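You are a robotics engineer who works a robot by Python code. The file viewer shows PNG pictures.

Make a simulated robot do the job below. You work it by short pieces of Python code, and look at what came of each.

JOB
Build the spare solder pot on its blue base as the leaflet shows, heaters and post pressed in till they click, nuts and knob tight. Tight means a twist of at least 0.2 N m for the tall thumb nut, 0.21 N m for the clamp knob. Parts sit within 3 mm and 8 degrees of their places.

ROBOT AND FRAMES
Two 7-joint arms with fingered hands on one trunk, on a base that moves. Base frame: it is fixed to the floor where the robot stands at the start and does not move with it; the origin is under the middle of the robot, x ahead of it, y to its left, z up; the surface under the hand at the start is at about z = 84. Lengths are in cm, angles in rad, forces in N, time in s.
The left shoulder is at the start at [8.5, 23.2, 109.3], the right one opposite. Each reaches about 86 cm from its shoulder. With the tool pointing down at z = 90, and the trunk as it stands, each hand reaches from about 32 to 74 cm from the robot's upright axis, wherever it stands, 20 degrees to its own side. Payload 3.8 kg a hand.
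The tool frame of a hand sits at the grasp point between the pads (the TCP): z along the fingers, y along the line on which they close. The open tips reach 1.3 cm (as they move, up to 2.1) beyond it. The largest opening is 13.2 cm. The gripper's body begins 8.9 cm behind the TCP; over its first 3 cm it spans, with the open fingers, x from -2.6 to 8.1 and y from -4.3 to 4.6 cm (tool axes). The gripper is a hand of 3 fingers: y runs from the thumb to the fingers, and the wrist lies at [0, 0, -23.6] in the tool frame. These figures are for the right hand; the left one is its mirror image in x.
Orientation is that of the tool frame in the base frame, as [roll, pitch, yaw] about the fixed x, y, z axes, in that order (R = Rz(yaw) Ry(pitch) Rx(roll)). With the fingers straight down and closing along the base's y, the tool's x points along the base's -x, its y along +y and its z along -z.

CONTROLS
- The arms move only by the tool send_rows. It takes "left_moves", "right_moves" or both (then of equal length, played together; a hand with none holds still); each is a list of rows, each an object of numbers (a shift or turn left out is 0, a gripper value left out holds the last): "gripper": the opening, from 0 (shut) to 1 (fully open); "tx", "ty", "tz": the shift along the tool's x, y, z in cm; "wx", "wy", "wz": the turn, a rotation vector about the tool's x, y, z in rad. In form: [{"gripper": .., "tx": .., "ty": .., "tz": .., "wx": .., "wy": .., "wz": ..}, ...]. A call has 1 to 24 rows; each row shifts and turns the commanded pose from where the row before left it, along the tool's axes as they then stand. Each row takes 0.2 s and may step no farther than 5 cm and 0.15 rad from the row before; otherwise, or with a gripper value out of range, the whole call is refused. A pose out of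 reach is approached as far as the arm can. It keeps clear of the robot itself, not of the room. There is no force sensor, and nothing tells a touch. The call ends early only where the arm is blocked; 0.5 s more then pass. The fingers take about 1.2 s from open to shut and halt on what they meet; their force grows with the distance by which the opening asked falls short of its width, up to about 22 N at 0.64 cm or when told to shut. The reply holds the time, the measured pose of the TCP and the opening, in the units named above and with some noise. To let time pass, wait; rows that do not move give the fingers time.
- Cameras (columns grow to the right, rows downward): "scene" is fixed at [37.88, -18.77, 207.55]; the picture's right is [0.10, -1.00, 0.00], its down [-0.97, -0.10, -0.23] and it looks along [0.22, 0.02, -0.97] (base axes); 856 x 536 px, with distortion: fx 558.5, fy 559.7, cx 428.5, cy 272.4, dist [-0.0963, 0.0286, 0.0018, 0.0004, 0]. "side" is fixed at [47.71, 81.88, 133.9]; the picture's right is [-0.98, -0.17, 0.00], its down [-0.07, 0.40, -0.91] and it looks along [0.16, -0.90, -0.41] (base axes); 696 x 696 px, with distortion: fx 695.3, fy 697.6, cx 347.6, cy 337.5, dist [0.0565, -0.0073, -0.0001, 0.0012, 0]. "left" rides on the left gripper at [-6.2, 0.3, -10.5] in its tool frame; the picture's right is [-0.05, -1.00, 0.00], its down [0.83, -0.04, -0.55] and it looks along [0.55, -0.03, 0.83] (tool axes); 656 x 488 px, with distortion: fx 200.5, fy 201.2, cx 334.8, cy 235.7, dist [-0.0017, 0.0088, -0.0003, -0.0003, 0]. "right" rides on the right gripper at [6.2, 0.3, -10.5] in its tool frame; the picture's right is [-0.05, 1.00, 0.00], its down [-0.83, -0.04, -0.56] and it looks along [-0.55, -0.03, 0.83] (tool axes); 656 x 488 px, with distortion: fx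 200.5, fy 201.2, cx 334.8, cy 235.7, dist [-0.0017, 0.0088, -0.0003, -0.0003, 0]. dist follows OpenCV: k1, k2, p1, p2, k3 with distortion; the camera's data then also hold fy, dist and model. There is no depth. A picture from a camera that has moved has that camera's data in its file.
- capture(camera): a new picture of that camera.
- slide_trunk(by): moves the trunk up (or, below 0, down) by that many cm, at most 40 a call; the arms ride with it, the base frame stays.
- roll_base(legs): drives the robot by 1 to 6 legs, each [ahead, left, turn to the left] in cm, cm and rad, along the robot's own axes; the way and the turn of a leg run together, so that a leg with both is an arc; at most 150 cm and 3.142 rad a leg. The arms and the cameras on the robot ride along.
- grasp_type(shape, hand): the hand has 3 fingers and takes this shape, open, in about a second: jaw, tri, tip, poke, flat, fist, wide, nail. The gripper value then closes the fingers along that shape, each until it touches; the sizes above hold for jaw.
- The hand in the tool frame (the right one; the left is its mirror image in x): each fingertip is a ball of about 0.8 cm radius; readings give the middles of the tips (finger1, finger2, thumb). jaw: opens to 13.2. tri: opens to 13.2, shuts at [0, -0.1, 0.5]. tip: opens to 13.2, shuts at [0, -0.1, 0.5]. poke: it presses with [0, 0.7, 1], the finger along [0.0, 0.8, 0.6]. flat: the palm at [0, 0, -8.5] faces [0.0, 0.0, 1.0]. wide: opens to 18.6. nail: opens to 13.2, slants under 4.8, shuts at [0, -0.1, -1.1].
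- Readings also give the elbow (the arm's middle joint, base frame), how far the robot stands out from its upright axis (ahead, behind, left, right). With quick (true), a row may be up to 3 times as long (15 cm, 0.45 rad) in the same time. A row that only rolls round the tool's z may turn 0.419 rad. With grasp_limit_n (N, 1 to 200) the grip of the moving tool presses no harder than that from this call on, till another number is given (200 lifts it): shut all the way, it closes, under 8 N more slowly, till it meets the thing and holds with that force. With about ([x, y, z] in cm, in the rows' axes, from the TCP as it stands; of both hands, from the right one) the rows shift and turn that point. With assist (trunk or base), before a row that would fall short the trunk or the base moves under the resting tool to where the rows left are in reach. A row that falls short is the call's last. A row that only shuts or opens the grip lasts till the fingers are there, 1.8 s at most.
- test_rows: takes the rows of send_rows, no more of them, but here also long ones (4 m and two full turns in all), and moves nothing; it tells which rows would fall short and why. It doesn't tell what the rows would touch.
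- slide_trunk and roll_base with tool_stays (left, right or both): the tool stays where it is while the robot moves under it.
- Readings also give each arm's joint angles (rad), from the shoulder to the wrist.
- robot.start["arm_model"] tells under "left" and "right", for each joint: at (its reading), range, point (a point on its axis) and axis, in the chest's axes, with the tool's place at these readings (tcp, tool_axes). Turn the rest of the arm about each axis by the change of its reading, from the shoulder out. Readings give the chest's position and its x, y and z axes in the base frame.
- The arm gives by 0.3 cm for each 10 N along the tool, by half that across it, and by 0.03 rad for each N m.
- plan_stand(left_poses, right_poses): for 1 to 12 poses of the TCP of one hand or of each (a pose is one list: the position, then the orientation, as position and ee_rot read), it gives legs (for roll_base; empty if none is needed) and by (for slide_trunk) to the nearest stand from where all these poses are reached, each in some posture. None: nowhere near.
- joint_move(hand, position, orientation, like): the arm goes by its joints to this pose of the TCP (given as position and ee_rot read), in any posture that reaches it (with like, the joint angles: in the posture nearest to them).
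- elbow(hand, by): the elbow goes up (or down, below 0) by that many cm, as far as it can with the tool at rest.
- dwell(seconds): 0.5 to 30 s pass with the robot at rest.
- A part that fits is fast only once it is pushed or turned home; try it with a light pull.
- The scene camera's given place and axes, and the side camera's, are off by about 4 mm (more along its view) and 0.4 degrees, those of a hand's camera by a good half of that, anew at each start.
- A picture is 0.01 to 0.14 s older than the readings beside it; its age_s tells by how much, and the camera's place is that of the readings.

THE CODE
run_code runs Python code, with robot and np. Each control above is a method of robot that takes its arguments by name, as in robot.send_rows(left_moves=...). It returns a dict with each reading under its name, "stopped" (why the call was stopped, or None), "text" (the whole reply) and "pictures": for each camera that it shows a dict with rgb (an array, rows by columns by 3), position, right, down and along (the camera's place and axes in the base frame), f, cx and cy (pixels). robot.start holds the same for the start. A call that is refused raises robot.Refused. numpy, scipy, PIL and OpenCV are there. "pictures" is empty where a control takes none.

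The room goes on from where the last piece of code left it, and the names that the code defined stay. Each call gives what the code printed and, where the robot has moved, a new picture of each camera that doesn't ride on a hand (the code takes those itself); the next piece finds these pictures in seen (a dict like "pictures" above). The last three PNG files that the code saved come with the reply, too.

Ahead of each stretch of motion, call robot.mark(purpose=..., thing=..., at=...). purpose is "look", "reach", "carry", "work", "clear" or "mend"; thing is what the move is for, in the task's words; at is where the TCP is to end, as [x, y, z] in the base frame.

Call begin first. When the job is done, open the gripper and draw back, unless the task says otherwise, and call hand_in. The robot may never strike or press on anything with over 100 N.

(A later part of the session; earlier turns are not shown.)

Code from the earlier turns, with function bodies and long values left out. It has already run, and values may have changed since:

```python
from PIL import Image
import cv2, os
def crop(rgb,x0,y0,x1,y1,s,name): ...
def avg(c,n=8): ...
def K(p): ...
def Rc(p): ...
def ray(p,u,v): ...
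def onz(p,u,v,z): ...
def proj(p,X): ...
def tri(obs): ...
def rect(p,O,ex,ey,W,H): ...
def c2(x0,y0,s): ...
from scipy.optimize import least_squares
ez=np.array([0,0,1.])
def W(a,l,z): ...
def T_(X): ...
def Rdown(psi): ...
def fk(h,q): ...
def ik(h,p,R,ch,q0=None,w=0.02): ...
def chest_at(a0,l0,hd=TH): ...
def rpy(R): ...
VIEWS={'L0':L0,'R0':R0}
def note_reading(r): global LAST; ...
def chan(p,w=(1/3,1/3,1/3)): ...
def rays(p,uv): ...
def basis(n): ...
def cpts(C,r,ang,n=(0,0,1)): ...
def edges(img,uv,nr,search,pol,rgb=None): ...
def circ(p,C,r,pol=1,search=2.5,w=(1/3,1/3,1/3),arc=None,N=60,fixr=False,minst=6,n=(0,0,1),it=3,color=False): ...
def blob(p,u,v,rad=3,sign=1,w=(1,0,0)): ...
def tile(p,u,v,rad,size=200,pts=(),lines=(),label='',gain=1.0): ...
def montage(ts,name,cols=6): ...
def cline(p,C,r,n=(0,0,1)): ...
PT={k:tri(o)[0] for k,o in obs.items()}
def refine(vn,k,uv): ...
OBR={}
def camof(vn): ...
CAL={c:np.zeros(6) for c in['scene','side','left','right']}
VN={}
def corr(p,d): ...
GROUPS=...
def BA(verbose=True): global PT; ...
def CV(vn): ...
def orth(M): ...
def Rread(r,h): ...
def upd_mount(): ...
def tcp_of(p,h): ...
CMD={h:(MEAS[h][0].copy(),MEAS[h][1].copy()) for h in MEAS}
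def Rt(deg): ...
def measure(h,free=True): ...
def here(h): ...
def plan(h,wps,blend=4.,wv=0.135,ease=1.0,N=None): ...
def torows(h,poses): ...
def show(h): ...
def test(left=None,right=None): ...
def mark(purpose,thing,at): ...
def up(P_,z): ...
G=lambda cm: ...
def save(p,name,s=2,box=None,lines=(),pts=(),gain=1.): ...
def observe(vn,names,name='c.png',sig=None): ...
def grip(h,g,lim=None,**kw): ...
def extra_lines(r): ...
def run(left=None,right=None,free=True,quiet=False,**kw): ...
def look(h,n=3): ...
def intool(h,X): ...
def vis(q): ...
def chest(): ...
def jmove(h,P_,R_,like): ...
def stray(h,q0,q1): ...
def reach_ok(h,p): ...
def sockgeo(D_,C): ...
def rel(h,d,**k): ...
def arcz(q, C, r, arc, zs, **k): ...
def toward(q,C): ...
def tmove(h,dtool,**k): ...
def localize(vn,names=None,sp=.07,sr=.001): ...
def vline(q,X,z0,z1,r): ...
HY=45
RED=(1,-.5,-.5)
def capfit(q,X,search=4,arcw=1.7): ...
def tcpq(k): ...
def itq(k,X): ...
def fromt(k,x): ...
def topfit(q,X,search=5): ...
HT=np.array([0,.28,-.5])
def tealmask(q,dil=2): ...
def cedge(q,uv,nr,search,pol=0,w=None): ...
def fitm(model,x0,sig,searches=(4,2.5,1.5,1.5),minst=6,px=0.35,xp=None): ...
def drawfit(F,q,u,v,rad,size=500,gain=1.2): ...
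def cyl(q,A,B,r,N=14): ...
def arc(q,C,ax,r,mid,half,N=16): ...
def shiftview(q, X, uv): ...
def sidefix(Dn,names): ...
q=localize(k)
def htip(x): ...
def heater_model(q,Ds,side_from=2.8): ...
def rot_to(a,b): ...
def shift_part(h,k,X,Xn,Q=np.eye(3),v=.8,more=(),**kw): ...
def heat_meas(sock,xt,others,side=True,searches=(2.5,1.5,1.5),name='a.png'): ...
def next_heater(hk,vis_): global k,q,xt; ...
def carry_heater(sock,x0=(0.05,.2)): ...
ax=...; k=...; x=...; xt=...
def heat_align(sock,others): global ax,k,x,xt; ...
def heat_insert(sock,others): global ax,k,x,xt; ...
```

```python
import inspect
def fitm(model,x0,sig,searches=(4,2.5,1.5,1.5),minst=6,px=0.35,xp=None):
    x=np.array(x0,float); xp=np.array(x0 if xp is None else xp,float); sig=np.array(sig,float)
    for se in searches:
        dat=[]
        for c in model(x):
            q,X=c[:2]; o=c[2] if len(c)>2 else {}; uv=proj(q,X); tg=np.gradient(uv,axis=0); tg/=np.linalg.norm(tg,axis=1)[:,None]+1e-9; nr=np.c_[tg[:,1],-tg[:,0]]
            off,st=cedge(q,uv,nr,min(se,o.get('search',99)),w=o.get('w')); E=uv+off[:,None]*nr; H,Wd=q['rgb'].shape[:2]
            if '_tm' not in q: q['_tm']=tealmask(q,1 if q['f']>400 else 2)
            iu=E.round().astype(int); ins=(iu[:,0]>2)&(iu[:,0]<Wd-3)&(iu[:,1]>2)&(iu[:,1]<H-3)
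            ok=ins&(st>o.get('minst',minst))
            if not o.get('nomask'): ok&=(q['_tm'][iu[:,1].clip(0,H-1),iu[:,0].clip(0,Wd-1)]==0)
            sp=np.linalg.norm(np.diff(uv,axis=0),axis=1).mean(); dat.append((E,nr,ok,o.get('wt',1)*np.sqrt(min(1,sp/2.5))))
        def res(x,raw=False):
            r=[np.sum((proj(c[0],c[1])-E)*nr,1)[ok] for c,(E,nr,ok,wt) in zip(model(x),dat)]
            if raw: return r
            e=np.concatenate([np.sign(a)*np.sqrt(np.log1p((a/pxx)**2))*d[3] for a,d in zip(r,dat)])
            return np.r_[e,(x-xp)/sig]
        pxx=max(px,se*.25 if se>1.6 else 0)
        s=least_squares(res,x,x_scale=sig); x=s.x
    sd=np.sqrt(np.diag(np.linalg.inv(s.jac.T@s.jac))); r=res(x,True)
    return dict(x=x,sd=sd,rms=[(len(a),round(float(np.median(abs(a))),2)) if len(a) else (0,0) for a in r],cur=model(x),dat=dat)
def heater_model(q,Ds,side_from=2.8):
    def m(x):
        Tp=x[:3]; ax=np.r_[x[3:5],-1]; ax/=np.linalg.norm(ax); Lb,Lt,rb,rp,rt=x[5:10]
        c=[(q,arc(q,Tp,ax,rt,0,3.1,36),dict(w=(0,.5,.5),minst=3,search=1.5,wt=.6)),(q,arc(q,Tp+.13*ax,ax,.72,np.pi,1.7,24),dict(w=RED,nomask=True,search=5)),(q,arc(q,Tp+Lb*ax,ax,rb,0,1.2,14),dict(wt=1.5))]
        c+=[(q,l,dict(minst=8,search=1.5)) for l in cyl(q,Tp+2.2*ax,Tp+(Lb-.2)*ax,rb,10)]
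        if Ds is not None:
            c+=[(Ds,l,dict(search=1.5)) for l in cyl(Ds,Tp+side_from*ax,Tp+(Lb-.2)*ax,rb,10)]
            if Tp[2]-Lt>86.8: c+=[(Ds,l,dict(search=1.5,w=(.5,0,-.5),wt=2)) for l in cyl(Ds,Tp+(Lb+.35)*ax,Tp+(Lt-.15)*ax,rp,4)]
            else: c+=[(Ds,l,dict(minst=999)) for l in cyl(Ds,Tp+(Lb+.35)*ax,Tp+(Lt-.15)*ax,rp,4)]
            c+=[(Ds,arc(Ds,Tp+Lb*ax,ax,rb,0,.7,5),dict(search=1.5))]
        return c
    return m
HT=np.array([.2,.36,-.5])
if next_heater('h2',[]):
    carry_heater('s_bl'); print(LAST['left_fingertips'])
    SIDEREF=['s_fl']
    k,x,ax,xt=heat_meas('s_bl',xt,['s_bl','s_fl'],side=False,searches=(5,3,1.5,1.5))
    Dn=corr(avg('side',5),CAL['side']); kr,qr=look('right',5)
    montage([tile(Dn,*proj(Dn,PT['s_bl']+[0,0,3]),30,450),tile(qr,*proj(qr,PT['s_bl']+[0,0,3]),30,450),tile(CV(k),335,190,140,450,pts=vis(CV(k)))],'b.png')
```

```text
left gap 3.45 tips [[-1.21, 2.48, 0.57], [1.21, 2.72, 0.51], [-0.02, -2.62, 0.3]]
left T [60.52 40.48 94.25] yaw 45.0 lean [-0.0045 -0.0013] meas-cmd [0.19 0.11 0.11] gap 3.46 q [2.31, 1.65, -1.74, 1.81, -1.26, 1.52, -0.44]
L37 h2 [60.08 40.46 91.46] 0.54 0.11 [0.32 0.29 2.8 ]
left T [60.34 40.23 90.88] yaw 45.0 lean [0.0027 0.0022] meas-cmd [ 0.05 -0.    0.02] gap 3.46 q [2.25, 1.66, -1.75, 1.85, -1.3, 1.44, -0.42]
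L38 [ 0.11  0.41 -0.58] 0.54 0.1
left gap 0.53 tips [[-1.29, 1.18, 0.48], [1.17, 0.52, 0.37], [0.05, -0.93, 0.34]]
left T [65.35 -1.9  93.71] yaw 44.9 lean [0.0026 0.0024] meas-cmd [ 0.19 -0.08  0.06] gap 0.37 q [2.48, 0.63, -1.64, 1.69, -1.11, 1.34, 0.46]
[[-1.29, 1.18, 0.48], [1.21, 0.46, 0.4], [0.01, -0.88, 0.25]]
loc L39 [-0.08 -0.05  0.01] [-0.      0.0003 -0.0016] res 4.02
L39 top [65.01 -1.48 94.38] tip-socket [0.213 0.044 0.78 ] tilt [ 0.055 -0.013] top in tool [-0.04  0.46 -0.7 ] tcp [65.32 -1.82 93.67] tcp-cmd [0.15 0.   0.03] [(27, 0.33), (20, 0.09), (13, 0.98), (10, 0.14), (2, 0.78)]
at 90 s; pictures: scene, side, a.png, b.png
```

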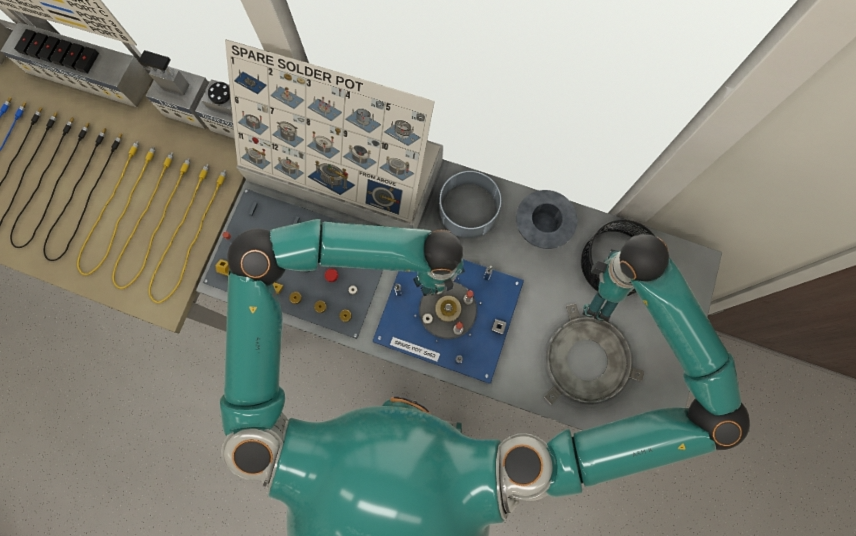

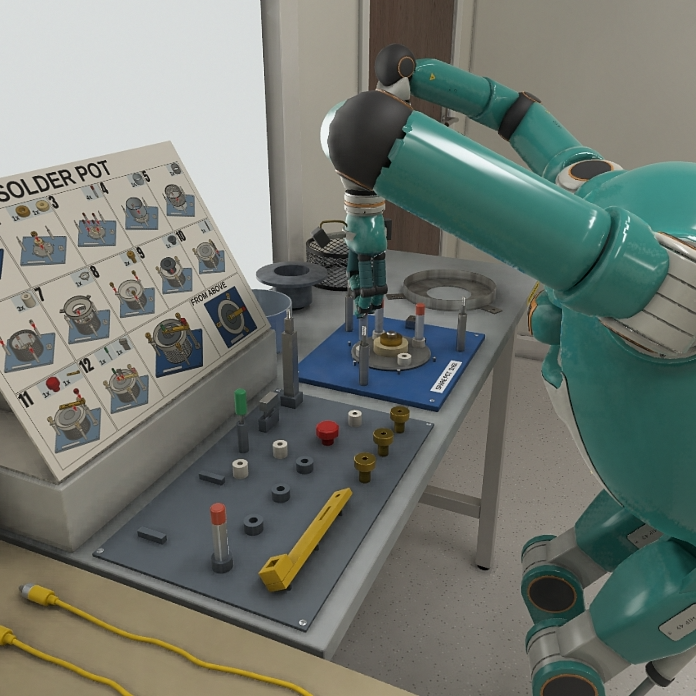

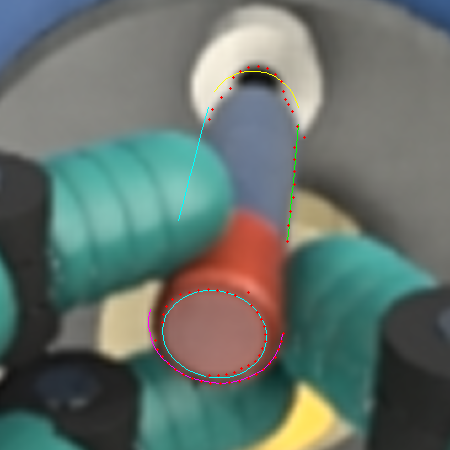

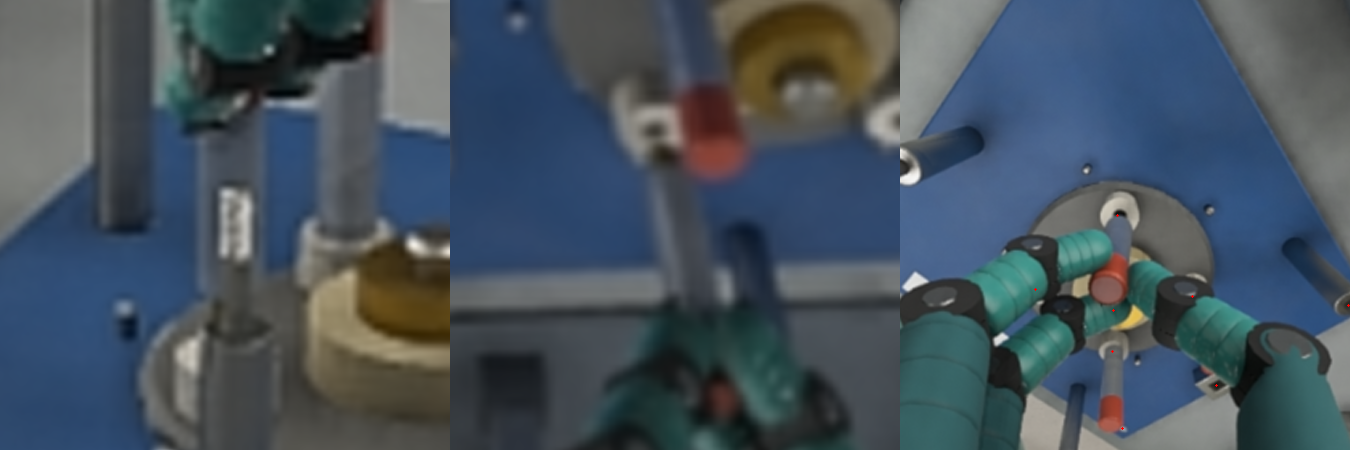

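```python
for key in [('L39','s_fl')]: OBR.pop(key)
def heater_model(q,Ds,side_from=2.8):
    def m(x):
        Tp=x[:3]; ax=np.r_[x[3:5],-1]; ax/=np.linalg.norm(ax); Lb,Lt,rb,rp,rt=x[5:10]
        c=[(q,arc(q,Tp,ax,rt,0,3.1,36),dict(w=(0,.5,.5),minst=3,search=1.5,wt=.6)),(q,arc(q,Tp+.13*ax,ax,.72,np.pi,1.7,24),dict(w=RED,nomask=True,search=5))]
        c+=[(q,arc(q,Tp+Lb*ax,ax,rb,s*.95,.35,7),dict(wt=2,search=3)) for s in(1,-1)]+[(q,arc(q,Tp+Lb*ax,ax,rb,0,.4,7),dict(wt=1,search=1.))]
        c+=[(q,l,dict(minst=8,search=1.5)) for l in cyl(q,Tp+2.2*ax,Tp+(Lb-.2)*ax,rb,10)]
        if Ds is not None:
            c+=[(Ds,l,dict(search=1.5)) for l in cyl(Ds,Tp+side_from*ax,Tp+(Lb-.2)*ax,rb,10)]
            if SIDEFULL:
                c+=[(Ds,l,dict(search=1.5,w=(.5,0,-.5),wt=2,minst=6 if Tp[2]-Lt>86.8 else 999)) for l in cyl(Ds,Tp+(Lb+.35)*ax,Tp+(Lt-.15)*ax,rp,4)]
                c+=[(Ds,arc(Ds,Tp+Lb*ax,ax,rb,0,.7,5),dict(search=1.5))]
        return c
    return m
SIDEFULL=False
xt=(xt[0],np.array([0.02,-.04,1.])/np.linalg.norm([0.02,-.04,1.]))
k,x,ax,xt=heat_meas('s_bl',xt,['s_bl','b_fr'],side=True,searches=(3,2,1.5,1.5)); print(xt)
```

```text
loc L41 [-0.16  0.   -0.44] [-0.0007  0.0002 -0.0009] res 5.61
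side shift [[0.02, 0.01]]
L41 top [64.97 -1.4  94.52] tip-socket [ 0.027 -0.016  0.918] tilt [ 0.034 -0.032] top in tool [ 0.14  0.46 -0.44] tcp [65.39 -1.63 94.08] tcp-cmd [0.23 0.2  0.44] [(28, 0.43), (20, 0.07), (7, 0.1), (7, 0.04), (6, 0.2), (8, 0.18), (1, 0.0), (10, 0.43), (10, 1.04)]
(array([ 0.14216789,  0.45969866, -0.43730246]), array([ 0.00116927, -0.04735599,  0.99887739]))
at 90 s; pictures: a.png
```

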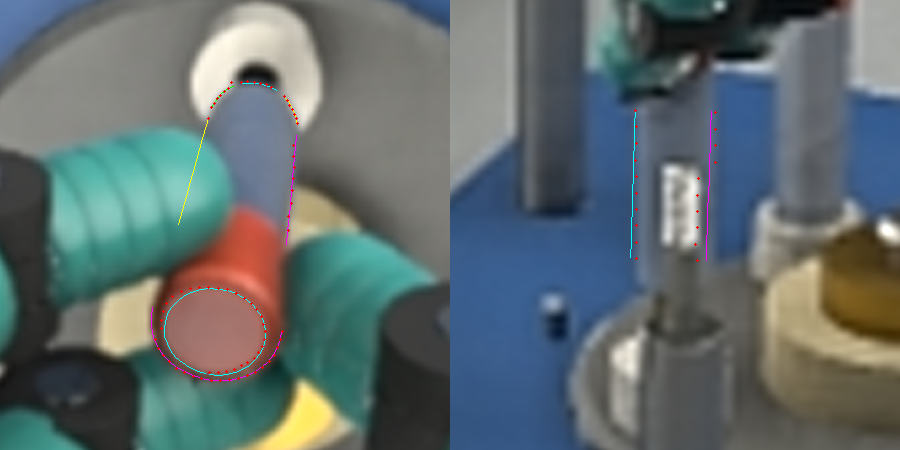

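```python
OBR.pop(('L41','b_fr')); 
for v in ['L39','L41']:
    VN[v]=np.zeros(6); OBR.pop((v,'s_bl'),None)
for key in list(OBR):
    if key[0] in('L27','L28','L29','L34','L35','L36'): OBR.pop(key)
V=BA()
for kk in ['pin','s_bl','s_fl','stL','stB','stF','psock','b_fl','b_br']: print(kk,np.round(T_(PT[kk]),2))
CTR=PT['pin'].copy()
def seg(A,B,N=12): return np.array(A)+(np.array(B)-np.array(A))*np.linspace(0,1,N)[:,None]
ts=[]
for v,s in [('R13','stF'),('R13','stB'),('R13','stL'),('R14','stF'),('R14','stB'),('L20','stL'),('L32','stB'),('L20','stF'),('D','stL'),('D','stB'),('D','stF'),('L22','stB')]:
    q_=CV(v); X=PT[s]; L_=[cline(q_,up(X,z),r_) for z,r_ in((94.1,.3),(91,.7),(84.95,.7))]; uv=np.array([proj(q_,up(X,z)) for z in(85,94.1)])
    ts.append(tile(q_,*uv.mean(0),abs(uv[0]-uv[1]).max()*.6+6,330,lines=L_,label=v+s,gain=1.2))
montage(ts,'a.png',4)
```

```text
chi2/dof 0.48
scene [-0.12 -0.41 -0.43] [ 0.0022 -0.0079  0.0025] +- [0.19 0.28 0.16] [0.0022 0.0015 0.0008]
side [-0.06  0.1  -0.41] [-0.0021 -0.001  -0.0014] +- [0.12 0.17 0.12] [0.0011 0.0011 0.0013]
left [ 0.13 -0.19  0.13] [-0.0039 -0.0019 -0.001 ] +- [0.04 0.09 0.12] [0.0012 0.0009 0.0008]
right [ 0.15 -0.12 -0.2 ] [-0.0052  0.0031  0.0004] +- [0.05 0.09 0.12] [0.0012 0.001  0.0009]
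outliers [('D', 'b_fr', [-0.1, 1.0]), ('L0', 'sp3', [0.2, -2.7])]
pin [61.71 -5.14 88.6 ]
s_bl [65.25 -1.59 86.69]
s_fl [58.15 -1.61 86.7 ]
stL [61.68  6.31 94.11]
stB [ 71.75 -10.93  94.11]
stF [ 51.75 -10.91  94.11]
psock [ 61.75 -16.97  86.53]
b_fl [50.79  7.08 84.97]
b_br [ 72.65 -17.83  84.97]
at 90 s; pictures: a.png
```

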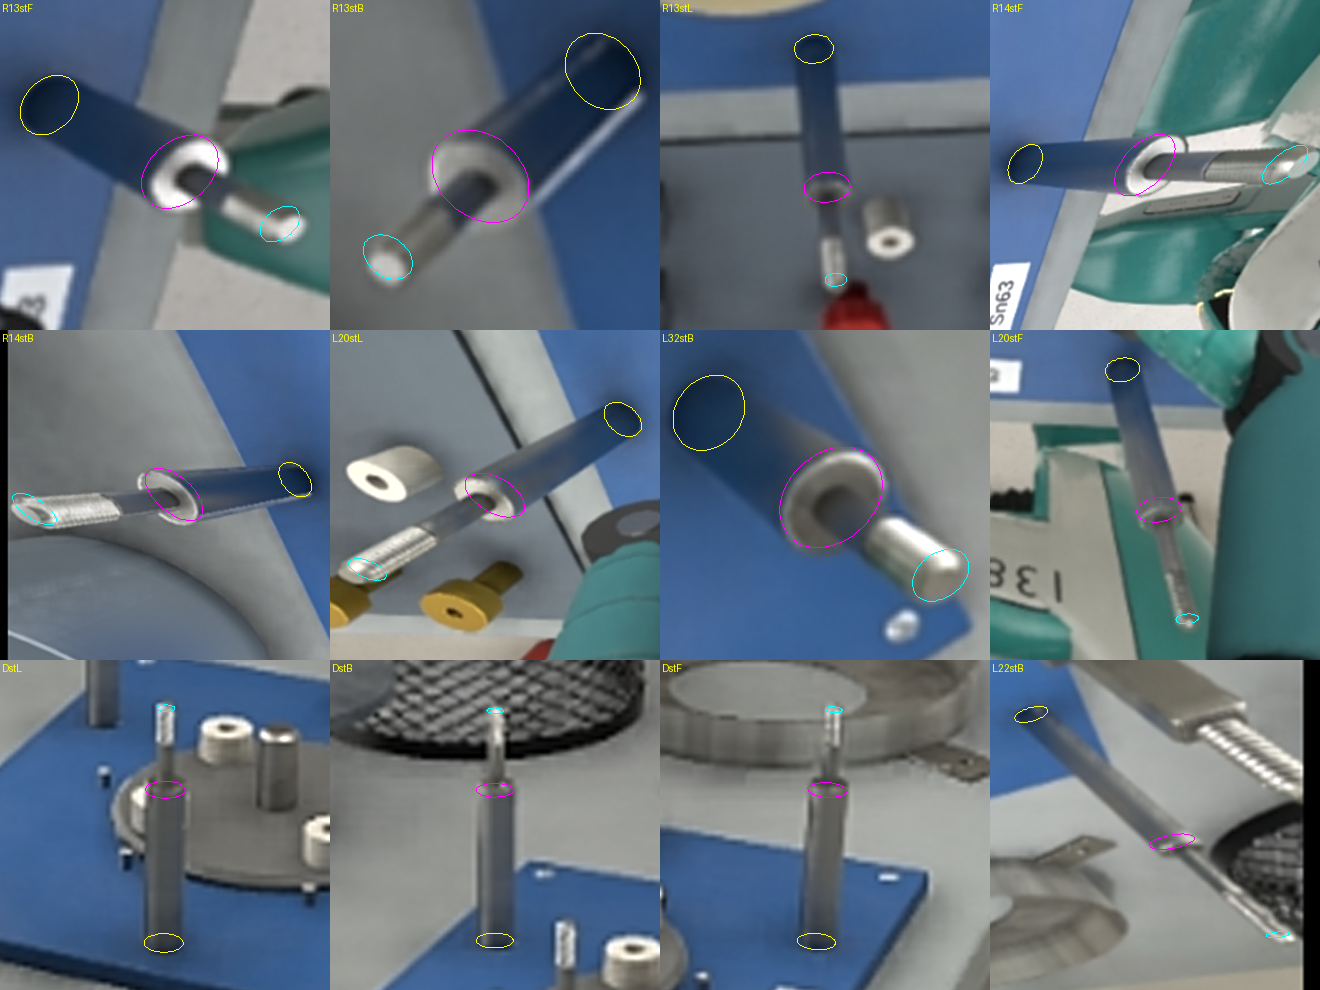

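```python
CVS={v:CV(v) for v in ['R13','R14','L20','L25','L26','L32','L33','D','L1','S']}
def stud_curves(q,X,zs,rb,rt,thin=True,sh=True):
    c=[(q,l,dict(search=2.5)) for l in cyl(q,up(X,86),up(X,zs-.2),rb,10)]
    if thin: c+=[(q,l,dict(search=2.5)) for l in cyl(q,up(X,zs+.9),up(X,93.8),rt,8)]
    if sh and q['f']<400: c+=[(q,arc(q,up(X,zs-.03),ez,rb,0,1.3,10),dict(search=2.5))]
    return c
SV=[('R13','stF'),('R13','stB'),('R13','stL'),('R14','stF'),('R14','stB'),('L20','stL'),('L32','stB'),('L33','stB'),('L20','stF'),('D','stL'),('D','stB'),('D','stF')]
SN=['stL','stB','stF']
def m(x): return [c for v,s in SV for c in stud_curves(CVS[v],np.r_[x[2*SN.index(s):2*SN.index(s)+2],0],*x[6:9])]
F=fitm(m,np.r_[np.concatenate([PT[s][:2] for s in SN]),91.12,.7,.3],[.2]*6+[.2,.05,.05],searches=(2.5,1.5,1.5))
print(np.round(F['x'][6:],3),np.round(F['sd'],3))
ST={s:np.r_[F['x'][2*i:2*i+2],94.2] for i,s in enumerate(SN)}; ZS,RB,RT=F['x'][6:9]
for s in SN: d=T_(ST[s]-CTR); print(s,np.round(T_(ST[s]),2),round(np.hypot(*d[:2]),3),round(np.degrees(np.arctan2(d[1],d[0])),2))
print([round(np.degrees(np.arctan2(*T_(PT[s]-CTR)[1::-1])),2) for s in GROUPS[2]], np.degrees(np.arctan2(*T_(PT['b_fl']-PT['b_fr']+PT['b_bl']-PT['b_br'])[1::-1])))
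# plate rim and base edges
def base_curves(q,x):
    a0,a1,l0,l1,zb,rp,zp=x
    c=[(q,seg(W(a0,l0+.5,zb),W(a0,l1-.5,zb),24)),(q,seg(W(a1,l0+.5,zb),W(a1,l1-.5,zb),24)),(q,seg(W(a0+.5,l0,zb),W(a1-.5,l0,zb),24)),(q,seg(W(a0+.5,l1,zb),W(a1-.5,l1,zb),24))]
    c=[(q,X,dict(w=(.5,0,-.5),minst=8)) for _,X in c]
    c.append((q,cpts(up(CTR,zp),rp,np.linspace(0,2*np.pi,70)),dict(w=(.5,0,-.5),minst=8)))
    return c
F=fitm(lambda x:[c for v in['R13','R14','L20','L25','L32','L1'] for c in base_curves(CVS[v],x)],[49.7,73.7,-18.9,8.1,84.95,6.5,85.3],[.3,.3,.3,.3,.2,.1,.2],searches=(4,2,1.5))
BX=F['x']; print(np.round(BX,2),np.round(F['sd'],3),F['rms'])
```

```text
[91.313  0.688  0.291] [0.004 0.013 0.003 0.003 0.009 0.004 0.008 0.002 0.002]
stL [61.7   6.37 94.2 ] 11.518 90.05
stB [ 71.7  -10.87  94.2 ] 11.515 -29.83
stF [ 51.71 -10.91  94.2 ] 11.542 -150.01
[np.float64(135.16), np.float64(-134.94), np.float64(-44.89), np.float64(45.09)] 90.05421702778784
[ 49.5   73.91 -19.12   8.33  84.77   6.5   85.15] [0.009 0.006 0.008 0.008 0.01  0.004 0.012] [(6, 0.08), (10, 0.19), (19, 0.41), (17, 0.1), (3, 0.21), (12, 0.04), (15, 0.12), (0, 0), (20, 0.1), (25, 0.14), (14, 0.16), (0, 0), (14, 0.55), (11, 0.28), (32, 0.11), (16, 0.2), (5, 0.64), (13, 0.06), (6, 0.07), (49, 0.11), (13, 0.3), (13, 0.08), (18, 0.43), (10, 0.27), (40, 0.2), (15, 0.13), (24, 0.08), (21, 0.06), (24, 0.06), (67, 0.09)]
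at 90 s; pictures: none, as the robot has not moved
```

```python
def infov(q,X):
    Y=(X-q['position'])@Rc(q).T; return (Y[:,2]>1)&(abs(Y[:,0])<1.55*Y[:,2])&(abs(Y[:,1])<1.15*Y[:,2])
def handmask(q):
    m=tealmask(q,0); a=np.asarray(q['rgb'],float); dark=(a.max(2)<70)&(a.max(2)-a.min(2)<14)
    m=cv2.morphologyEx(m,cv2.MORPH_OPEN,np.ones((3,3),np.uint8))
    near=cv2.dilate(m,np.ones((41,41),np.uint8)); m=np.maximum(m,cv2.morphologyEx((dark&(near>0)).astype(np.uint8),cv2.MORPH_OPEN,np.ones((5,5),np.uint8)))
    return cv2.dilate(cv2.morphologyEx(m,cv2.MORPH_CLOSE,np.ones((15,15),np.uint8)),np.ones((5,5),np.uint8))
STATIC=dict(rim=True,socks=['s_fl','s_fr','s_br','s_bl'],studs=SN,extra=[])
def static_curves(q):
    c=base_curves(q,BX)[:5 if STATIC['rim'] else 4]
    c+=[(q,cpts(PT[s],1.06,np.linspace(0,2*np.pi,36)),dict(w=(1,0,0),minst=15)) for s in STATIC['socks']]
    for s in STATIC['studs']: c+=[(q,l,dict(search=2.5)) for l in cyl(q,up(ST[s],86),up(ST[s],ZS-.3),RB,10)]
    for fn in STATIC['extra']: c+=fn(q)
    return c
def loc_edges(k,sp=.08,sr=.001,searches=(3,2,1.2),draw=None):
    p=VIEWS[k]; c0=CAL[camof(k)]; q0=corr(p,c0); hm=handmask(q0); cur=[]
    for c in static_curves(q0):
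        ok=infov(q0,c[1])
        if ok.sum()>=3: cur.append((c[1][ok],c[2]))
    cache={}
    def m(d):
        q=corr(p,c0+d); q['_tm']=hm
        if 'sp' not in cache:
            from scipy.ndimage import spline_filter
            cache['sp']=[spline_filter(np.asarray(p['rgb'],float)[...,i],3) for i in range(3)]
        q['_sp']=cache['sp']; return [(q,X,o) for X,o in cur]
    F=fitm(m,np.zeros(6),[sp]*3+[sr]*3,searches=searches); VN[k]=F['x']
    print('loc',k,np.round(F['x'][:3],2),np.round(F['x'][3:],4),'sd',np.round(F['sd'][:3],3),'n',sum(n for n,_ in F['rms']),'med',np.round(np.average([e for n,e in F['rms']],weights=[n+1e-9 for n,e in F['rms']]),2))
    if draw: save(CV(k),draw,1.6,lines=[proj(c[0],c[1]) for c in F['cur']],pts=[e for d in F['dat'] for e in d[0][d[2]]])
    return CV(k)
def heat_meas(sock,xt,others=None,side=True,searches=(3,2,1.5,1.5),name='a.png',draw=None):
    k,q=look('left',5); q=loc_edges(k,draw=draw)
    Ds=sidefix(corr(avg('side',5),CAL['side']),SIDEREF) if side else None
    T0=fromt(k,xt[0]); ax=tcpq(k)[1]@xt[1]
    F=fitm(heater_model(q,Ds),np.r_[T0,ax[:2]/-ax[2],5.98,6.86,.69,.38,.555],[.3,.3,.12,.05,.05,.03,.03,.01,.02,.01],searches=searches)
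    x=F['x']; ax=np.r_[x[3:5],-1]; ax/=np.linalg.norm(ax)
    print(k,'top',np.round(T_(x[:3]),2),'tip-socket',np.round(T_(htip(x)-PT[sock]),3),'tilt',np.round(T_(ax)[:2],3),'top in tool',np.round(itq(k,x[:3]),2),'tcp',np.round(T_(tcpq(k)[0]),2),'tcp-cmd',np.round(T_(tcpq(k)[0]-CMD['left'][0]),2),[e for n,e in F['rms']])
    montage([drawfit(F,q,*proj(q,x[:3]-[0,0,2.6]),42,400)]+([drawfit(F,Ds,*proj(Ds,x[:3]-[0,0,5]),26,400)] if side else []),name)
    return k,x,ax,(itq(k,x[:3]),tcpq(k)[1].T@ax)
xt=(np.array([.05,.46,-.6]),xt[1])
k,x,ax,xt=heat_meas('s_bl',xt,side=False,draw='b.png')
```

```text
loc L42 [-0.07 -0.07  0.06] [-0.0001  0.0002 -0.0001] sd [0.015 0.014 0.008] n 190 med 0.11
L42 top [65.   -1.41 94.2 ] tip-socket [-0.05  -0.086  0.651] tilt [ 0.029 -0.039] top in tool [-0.08  0.52 -0.58] tcp [65.31 -1.84 93.62] tcp-cmd [ 0.15 -0.01 -0.02] [0.27, 0.07, 0.08, 0.06, 0.17, 0.16, 0.03]
at 90 s; pictures: b.png, a.png
```

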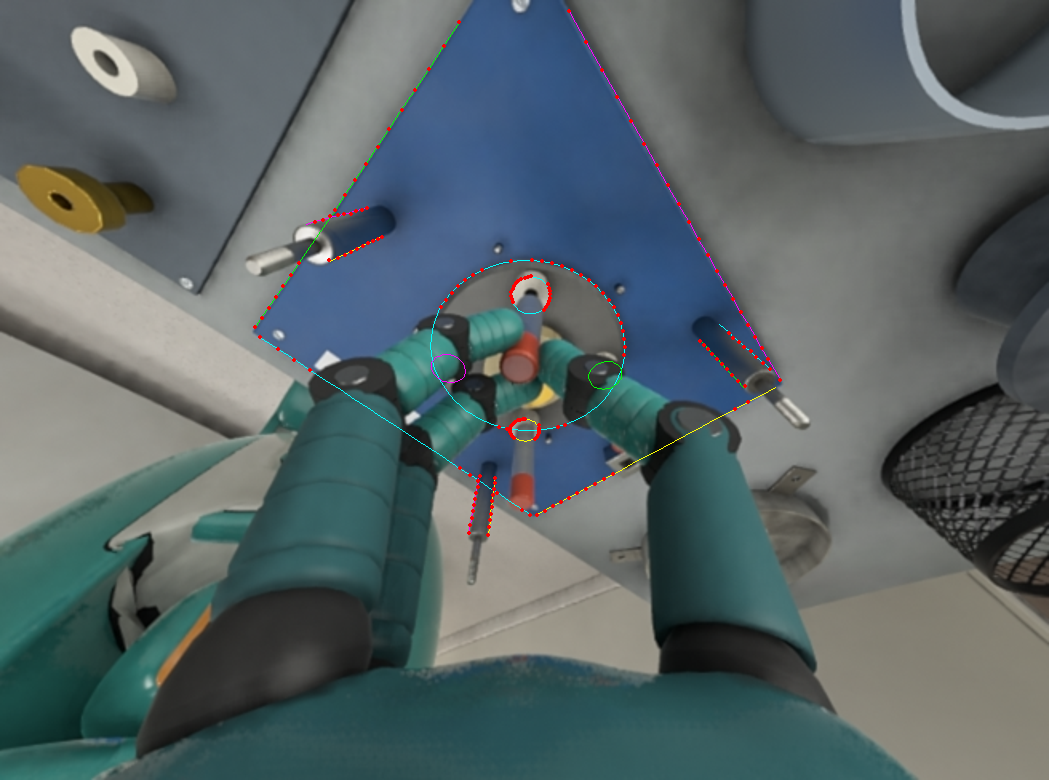

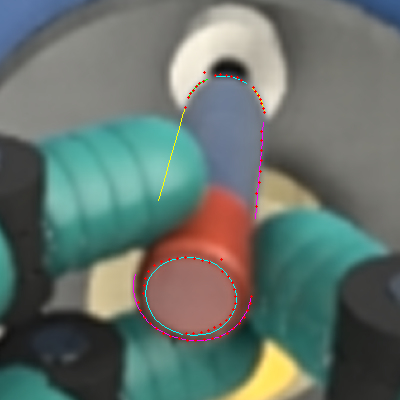

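```python
def heat_align(sock,side):
    global k,x,ax,xt
    mark('carry','heater to its socket',PT[sock]+[0,0,6.5])
    run(shift_part('left',k,htip(x),PT[sock]+[0,0,.22],rot_to(ax,-ez)),free=False,quiet=True)
    k,x,ax,xt=heat_meas(sock,xt,side=side)
def heat_insert(sock,side):
    global k,x,ax,xt
    mark('work','heater: press into its socket',here('left')[0]-[0,0,1.8])
    run(shift_part('left',k,htip(x),PT[sock]+[0,0,.05],rot_to(ax,-ez),v=.2,more=[dict(d=(0,0,-.6),v=.3)]),free=False,quiet=True)
    k,x,ax,xt=heat_meas(sock,xt,side=side)
    e=htip(x)-PT[sock]; load=(tcpq(k)[0]-CMD['left'][0])[2]
    if not(e[2]<-.35 and np.linalg.norm(e[:2])<.14 and load<.2): print('NOT IN'); return False
    run(rel('left',(0,0,-1.1),v=.28),free=False,quiet=True)
    k,x,ax,xt=heat_meas(sock,(xt[0]-[0,0,.15],xt[1]),side=side,name='b.png'); z1=x[2]; load=(tcpq(k)[0]-CMD['left'][0])[2]+.08
    mark('work','heater: light pull to check the click',here('left')[0]+[0,0,load+.35])
    run(rel('left',(0,0,load+.35),v=.35),free=False,quiet=True)
    k,x,ax,xt=heat_meas(sock,xt,side=side,name='c.png'); print('rise',x[2]-z1,LAST['left_fingertips'])
    ims=[Image.open(n).copy() for n in('a.png','b.png','c.png')]
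    for n in('a.png','b.png','c.png'): os.remove(n)
    montage([i.resize((i.size[0]*3//4,300)) for i in ims],'m.png',3 if not side else 2)
    return True
heat_align('s_bl',False)
Dn=sidefix(corr(avg('side',5),CAL['side']),SIDEREF); kr,qr=look('right',5); qr=loc_edges(kr)
montage([tile(q_,*proj(q_,PT['s_bl']+[0,0,2]),r_,450,lines=[proj(q_,l) for l in cyl(q_,x[:3]+2*ax,x[:3]+5.98*ax,.69)]+[cline(q_,PT['s_bl'],1.06)]) for q_,r_ in((Dn,26),(qr,18))],'b.png')
```

```text
loc L43 [-0.02 -0.1   0.07] [-0.0014 -0.0007  0.0012] sd [0.015 0.014 0.008] n 184 med 0.14
L43 top [65.26 -1.52 93.68] tip-socket [0.035 0.061 0.124] tilt [ 0.003 -0.002] top in tool [-0.09  0.52 -0.58] tcp [65.56 -1.93 93.08] tcp-cmd [ 0.16  0.06 -0.12] [0.38, 0.07, 0.05, 0.05, 0.25, 0.18, 0.3]
side shift [[-0.02, 0.02]]
loc R44 [ 0.01 -0.01  0.  ] [ 0.0007  0.0002 -0.0004] sd [0.035 0.042 0.059] n 169 med 0.14
at 91 s; pictures: scene, side, a.png, b.png
```

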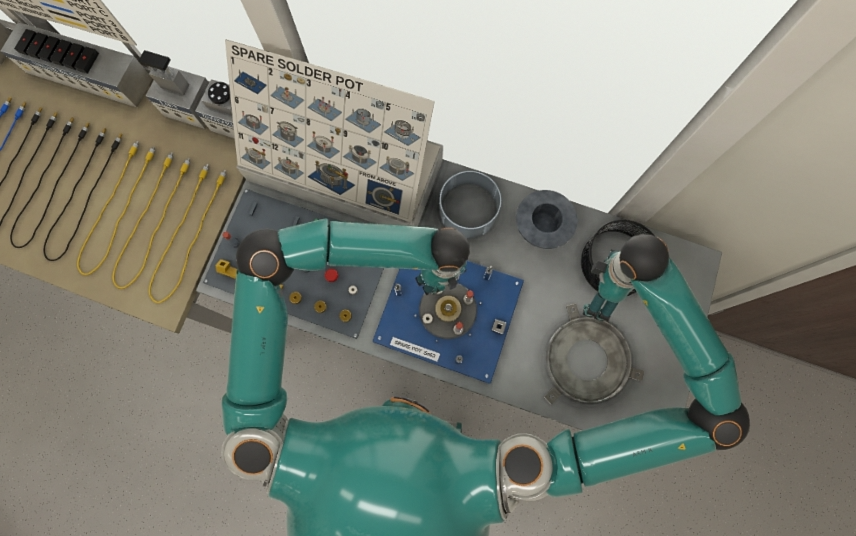

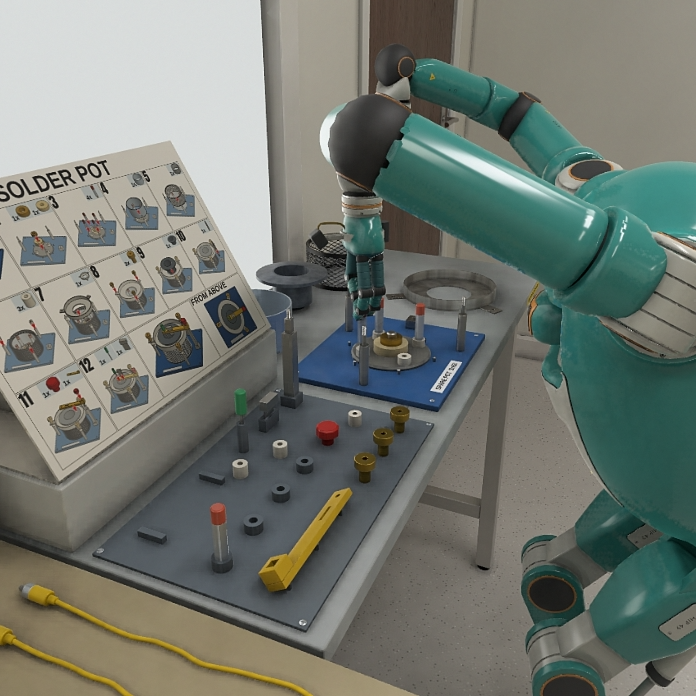

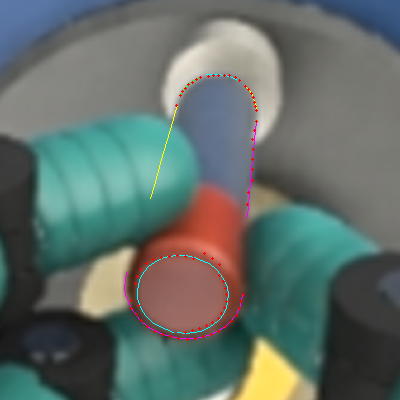

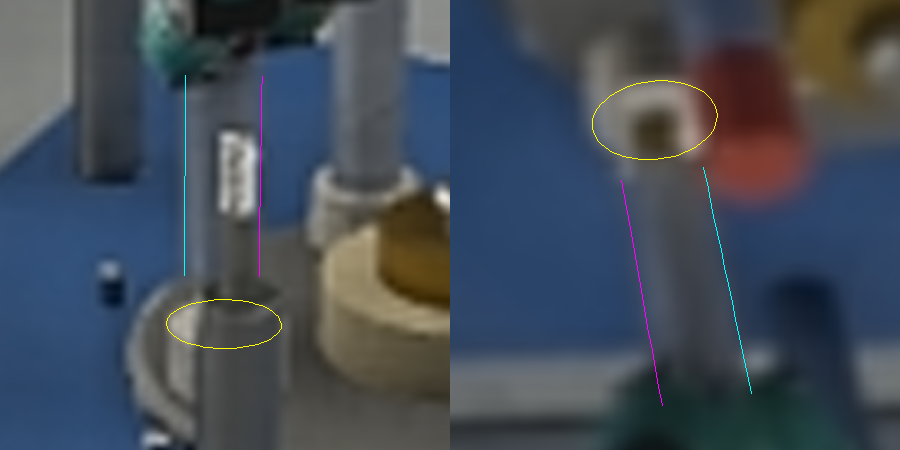

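```python
x[:3]+=W(-.025,-.025,0)
heat_insert('s_bl',False)
```

```text
loc L45 [-0.02 -0.19  0.1 ] [ 0.0003 -0.0003  0.0014] sd [0.014 0.013 0.007] n 188 med 0.13
L45 top [65.31 -1.59 93.03] tip-socket [ 0.03  -0.014 -0.522] tilt [-0.005 -0.002] top in tool [-0.09  0.52 -0.58] tcp [65.6  -2.   92.43] tcp-cmd [ 0.2   0.04 -0.09] [0.35, 0.06, 0.14, 0.08, 0.1, 0.2, 0.16]
loc L46 [-0.11 -0.08  0.08] [-0.0003 -0.0001 -0.0005] sd [0.013 0.012 0.007] n 188 med 0.11
L46 top [65.22 -1.64 92.66] tip-socket [-0.003 -0.026 -0.891] tilt [0.004 0.003] top in tool [-0.09  0.58 -0.77] tcp [65.55 -2.08 91.87] tcp-cmd [ 0.15 -0.05  0.45] [0.3, 0.1, 0.05, 0.1, 0.03, 0.1, 0.1]
loc L47 [-0.08 -0.01 -0.01] [-0.0011 -0.0018  0.0004] sd [0.014 0.012 0.007] n 182 med 0.1
L47 top [65.26 -1.6  92.73] tip-socket [ 0.008 -0.002 -0.821] tilt [-0.001  0.   ] top in tool [-0.12  0.58 -0.73] tcp [65.57 -2.07 91.98] tcp-cmd [ 0.17 -0.03 -0.32] [0.48, 0.2, 0.11, 0.05, 0.09, 0.19, 0.15]
rise 0.06970042277401944 [[-1.2, 1.17, 0.38], [1.19, 0.46, 0.5], [-0.07, -0.82, 0.32]]
at 94 s; pictures: scene, side, m.png
```

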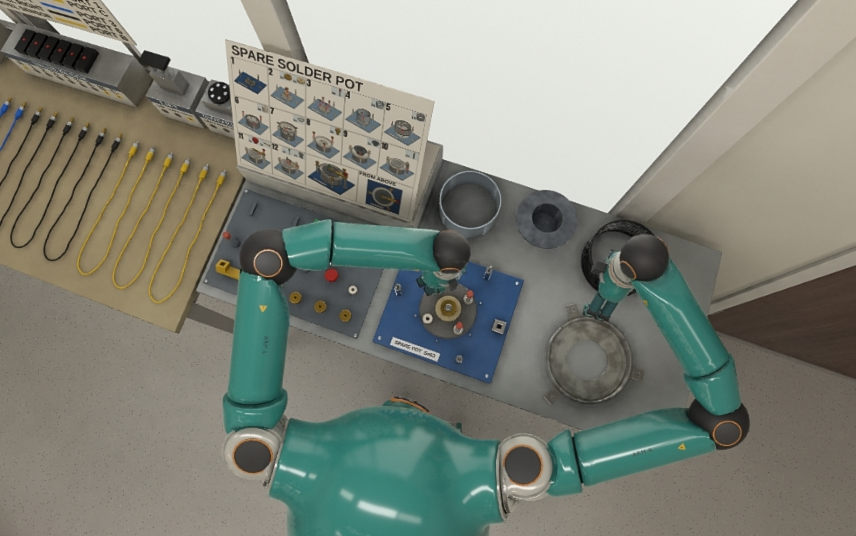

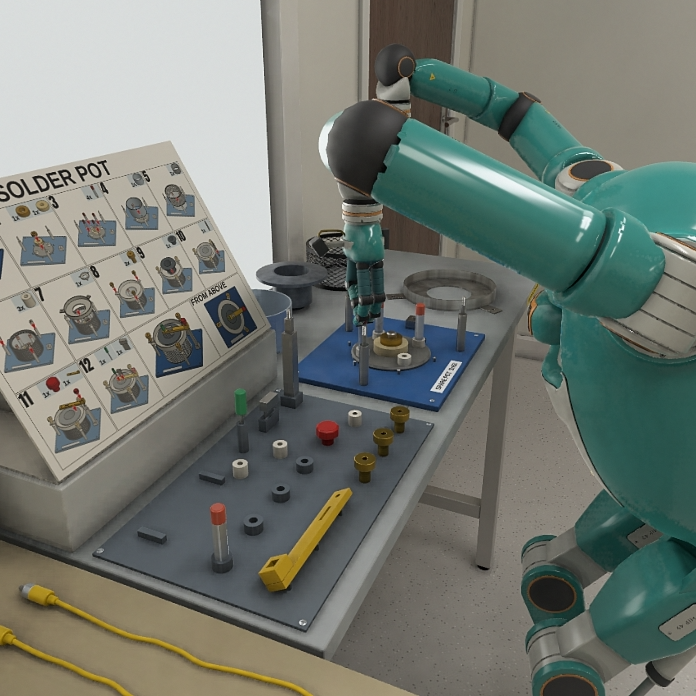

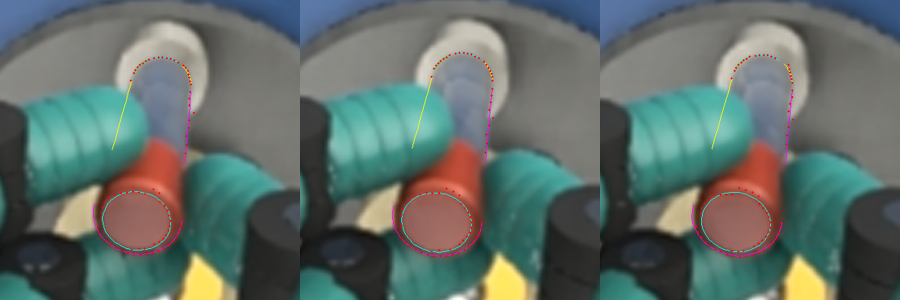

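```python
HT=np.array([.2,.45,-.5])
if next_heater('h1',[]):
    carry_heater('s_fl'); print(LAST['left_fingertips'])
    SIDEREF=['s_fl']; SIDEFULL=True
    xt=(np.array([-.05,.52,xt[0][2]]),np.array([0,-.04,1.])/np.linalg.norm([0,-.04,1.]))
    k,x,ax,xt=heat_meas('s_fl',xt,side=True,searches=(4,3,2,1.5))
```

```text
left gap 3.41 tips [[-1.17, 2.43, 0.46], [1.25, 2.49, 0.5], [0.05, -2.59, 0.37]]
left T [60.62 46.48 93.91] yaw 44.9 lean [0.0005 0.0034] meas-cmd [0.26 0.06 0.08] gap 3.36 q [2.29, 1.68, -1.77, 1.66, -1.27, 1.52, -0.63]
L48 h1 [60.18 46.53 91.46] 0.53 0.15 [0.29 0.33 2.45]
left T [60.55 46.26 91.06] yaw 45.0 lean [-0.0044 -0.0063] meas-cmd [ 0.17 -0.03  0.17] gap 3.36 q [2.23, 1.68, -1.78, 1.67, -1.28, 1.45, -0.62]
L49 [ 0.16  0.48 -0.4 ] 0.54 0.09
left gap 0.31 tips [[-1.21, 1.34, 0.5], [1.22, 0.26, 0.34], [-0.09, -0.73, 0.38]]
left T [58.32 -1.7  93.63] yaw 45.1 lean [-0.0022 -0.0045] meas-cmd [ 0.25  0.07 -0.04] gap 0.24 q [2.54, 0.7, -1.64, 1.96, -1.1, 1.25, 0.64]
[[-1.21, 1.34, 0.5], [1.18, 0.53, 0.37], [-0.09, -0.73, 0.38]]
loc L50 [ 0.06 -0.03  0.07] [-0.0008 -0.0004  0.0006] sd [0.011 0.011 0.007] n 213 med 0.1
side shift [[-0.05, 0.09]]
L50 top [57.96 -1.23 94.09] tip-socket [-0.14   0.07   0.533] tilt [ 0.007 -0.046] top in tool [-0.11  0.64 -0.53] tcp [58.34 -1.76 93.56] tcp-cmd [ 0.28  0.01 -0.11] [0.37, 0.11, 0.06, 0.07, 0.28, 1.08, 0, 0.04, 0.21, 0, 0, 0.25]
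at 107 s; pictures: scene, side, a.png
```

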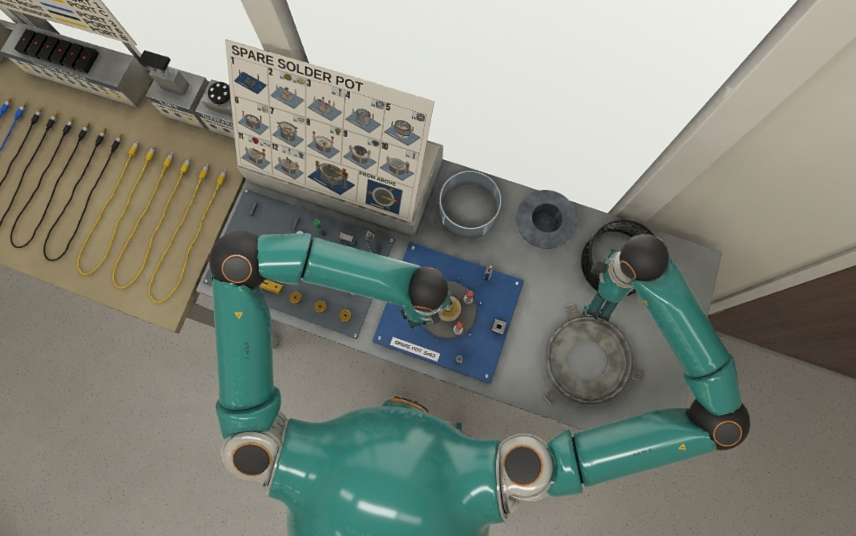

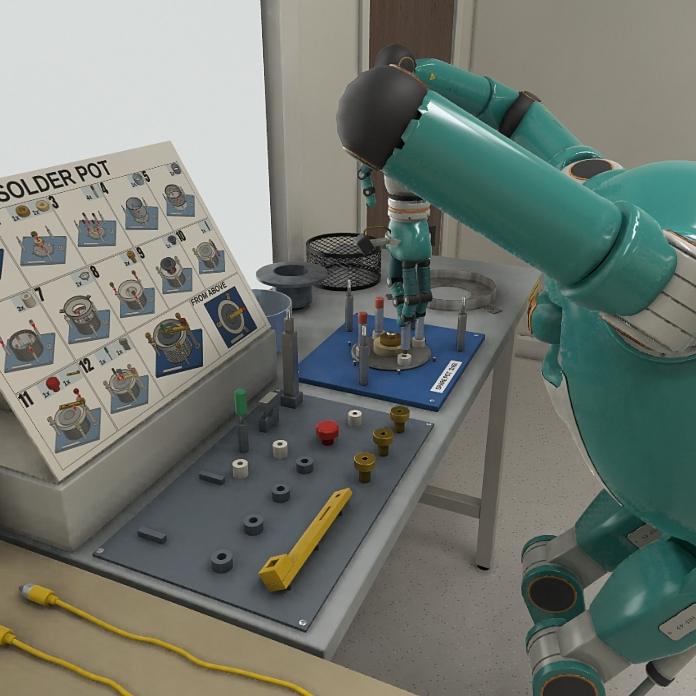

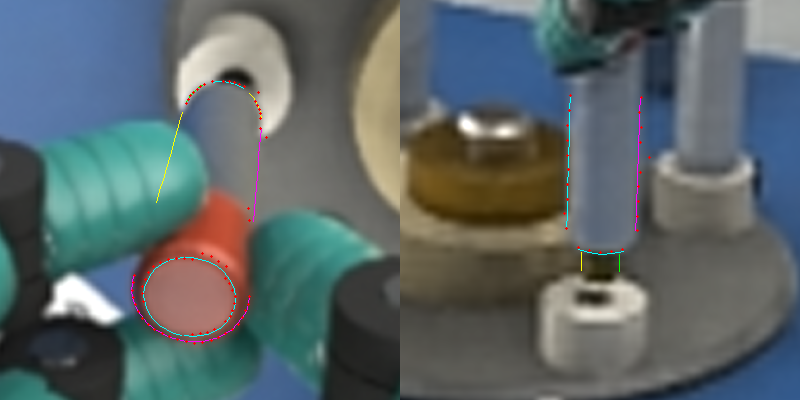

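```python
heat_align('s_fl',True)
e=htip(x)-PT['s_fl']
if np.linalg.norm(e[:2])<.12 and e[2]>0.03: heat_insert('s_fl',True)
```

```text
loc L51 [-0.11 -0.16  0.19] [-0.0025 -0.0019  0.0001] sd [0.011 0.011 0.007] n 213 med 0.12
side shift [[-0.09, 0.03]]
L51 top [58.05 -1.65 93.76] tip-socket [-0.054 -0.004  0.198] tilt [0.007 0.005] top in tool [-0.06  0.65 -0.46] tcp [58.46 -2.12 93.28] tcp-cmd [ 0.22  0.01 -0.06] [0.45, 0.1, 0.21, 0.04, 0.14, 0.27, 0, 0.15, 0.31, 0, 0, 0.65]
loc L52 [ 0.08 -0.02 -0.04] [-0.0008 -0.0002 -0.0004] sd [0.01  0.01  0.007] n 200 med 0.1
side shift [[-0.02, 0.14]]
L52 top [58.19 -1.56 93.05] tip-socket [ 0.012  0.017 -0.513] tilt [-0.004 -0.004] top in tool [-0.06  0.65 -0.45] tcp [58.6  -2.04 92.57] tcp-cmd [ 0.26  0.05 -0.02] [0.4, 0.1, 0.22, 0.07, 0.1, 0.1, 0.11, 0.25, 0.07, 0, 0, 1.07]
loc L53 [-0.1  -0.05  0.09] [-0.0017 -0.0003 -0.001 ] sd [0.009 0.01  0.006] n 197 med 0.11
side shift [[-0.02, 0.2]]
L53 top [58.14 -1.64 92.64] tip-socket [ 0.007 -0.006 -0.915] tilt [0.002 0.003] top in tool [-0.07  0.69 -0.71] tcp [58.57 -2.15 91.91] tcp-cmd [ 0.22 -0.05  0.42] [0.32, 0.14, 0.08, 0.08, 0.03, 0.26, 0.23, 0.22, 0.1, 0, 0, 0.55]
loc L54 [ 0.09 -0.07 -0.02] [0.0001 0.0005 0.0003] sd [0.009 0.01  0.006] n 205 med 0.11
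side shift [[-0.06, 0.22]]
L54 top [58.17 -1.61 92.68] tip-socket [ 0.003 -0.005 -0.877] tilt [-0.002 -0.001] top in tool [-0.11  0.67 -0.63] tcp [58.56 -2.13 92.03] tcp-cmd [ 0.21 -0.03 -0.31] [0.33, 0.17, 0.1, 0.09, 0.13, 0.17, 0.26, 0.18, 0.19, 0, 0, 0.26]
rise 0.03801045620049592 [[-1.19, 1.31, 0.39], [1.16, 0.43, 0.43], [-0.04, -0.61, 0.26]]
at 111 s; pictures: scene, side, m.png
```

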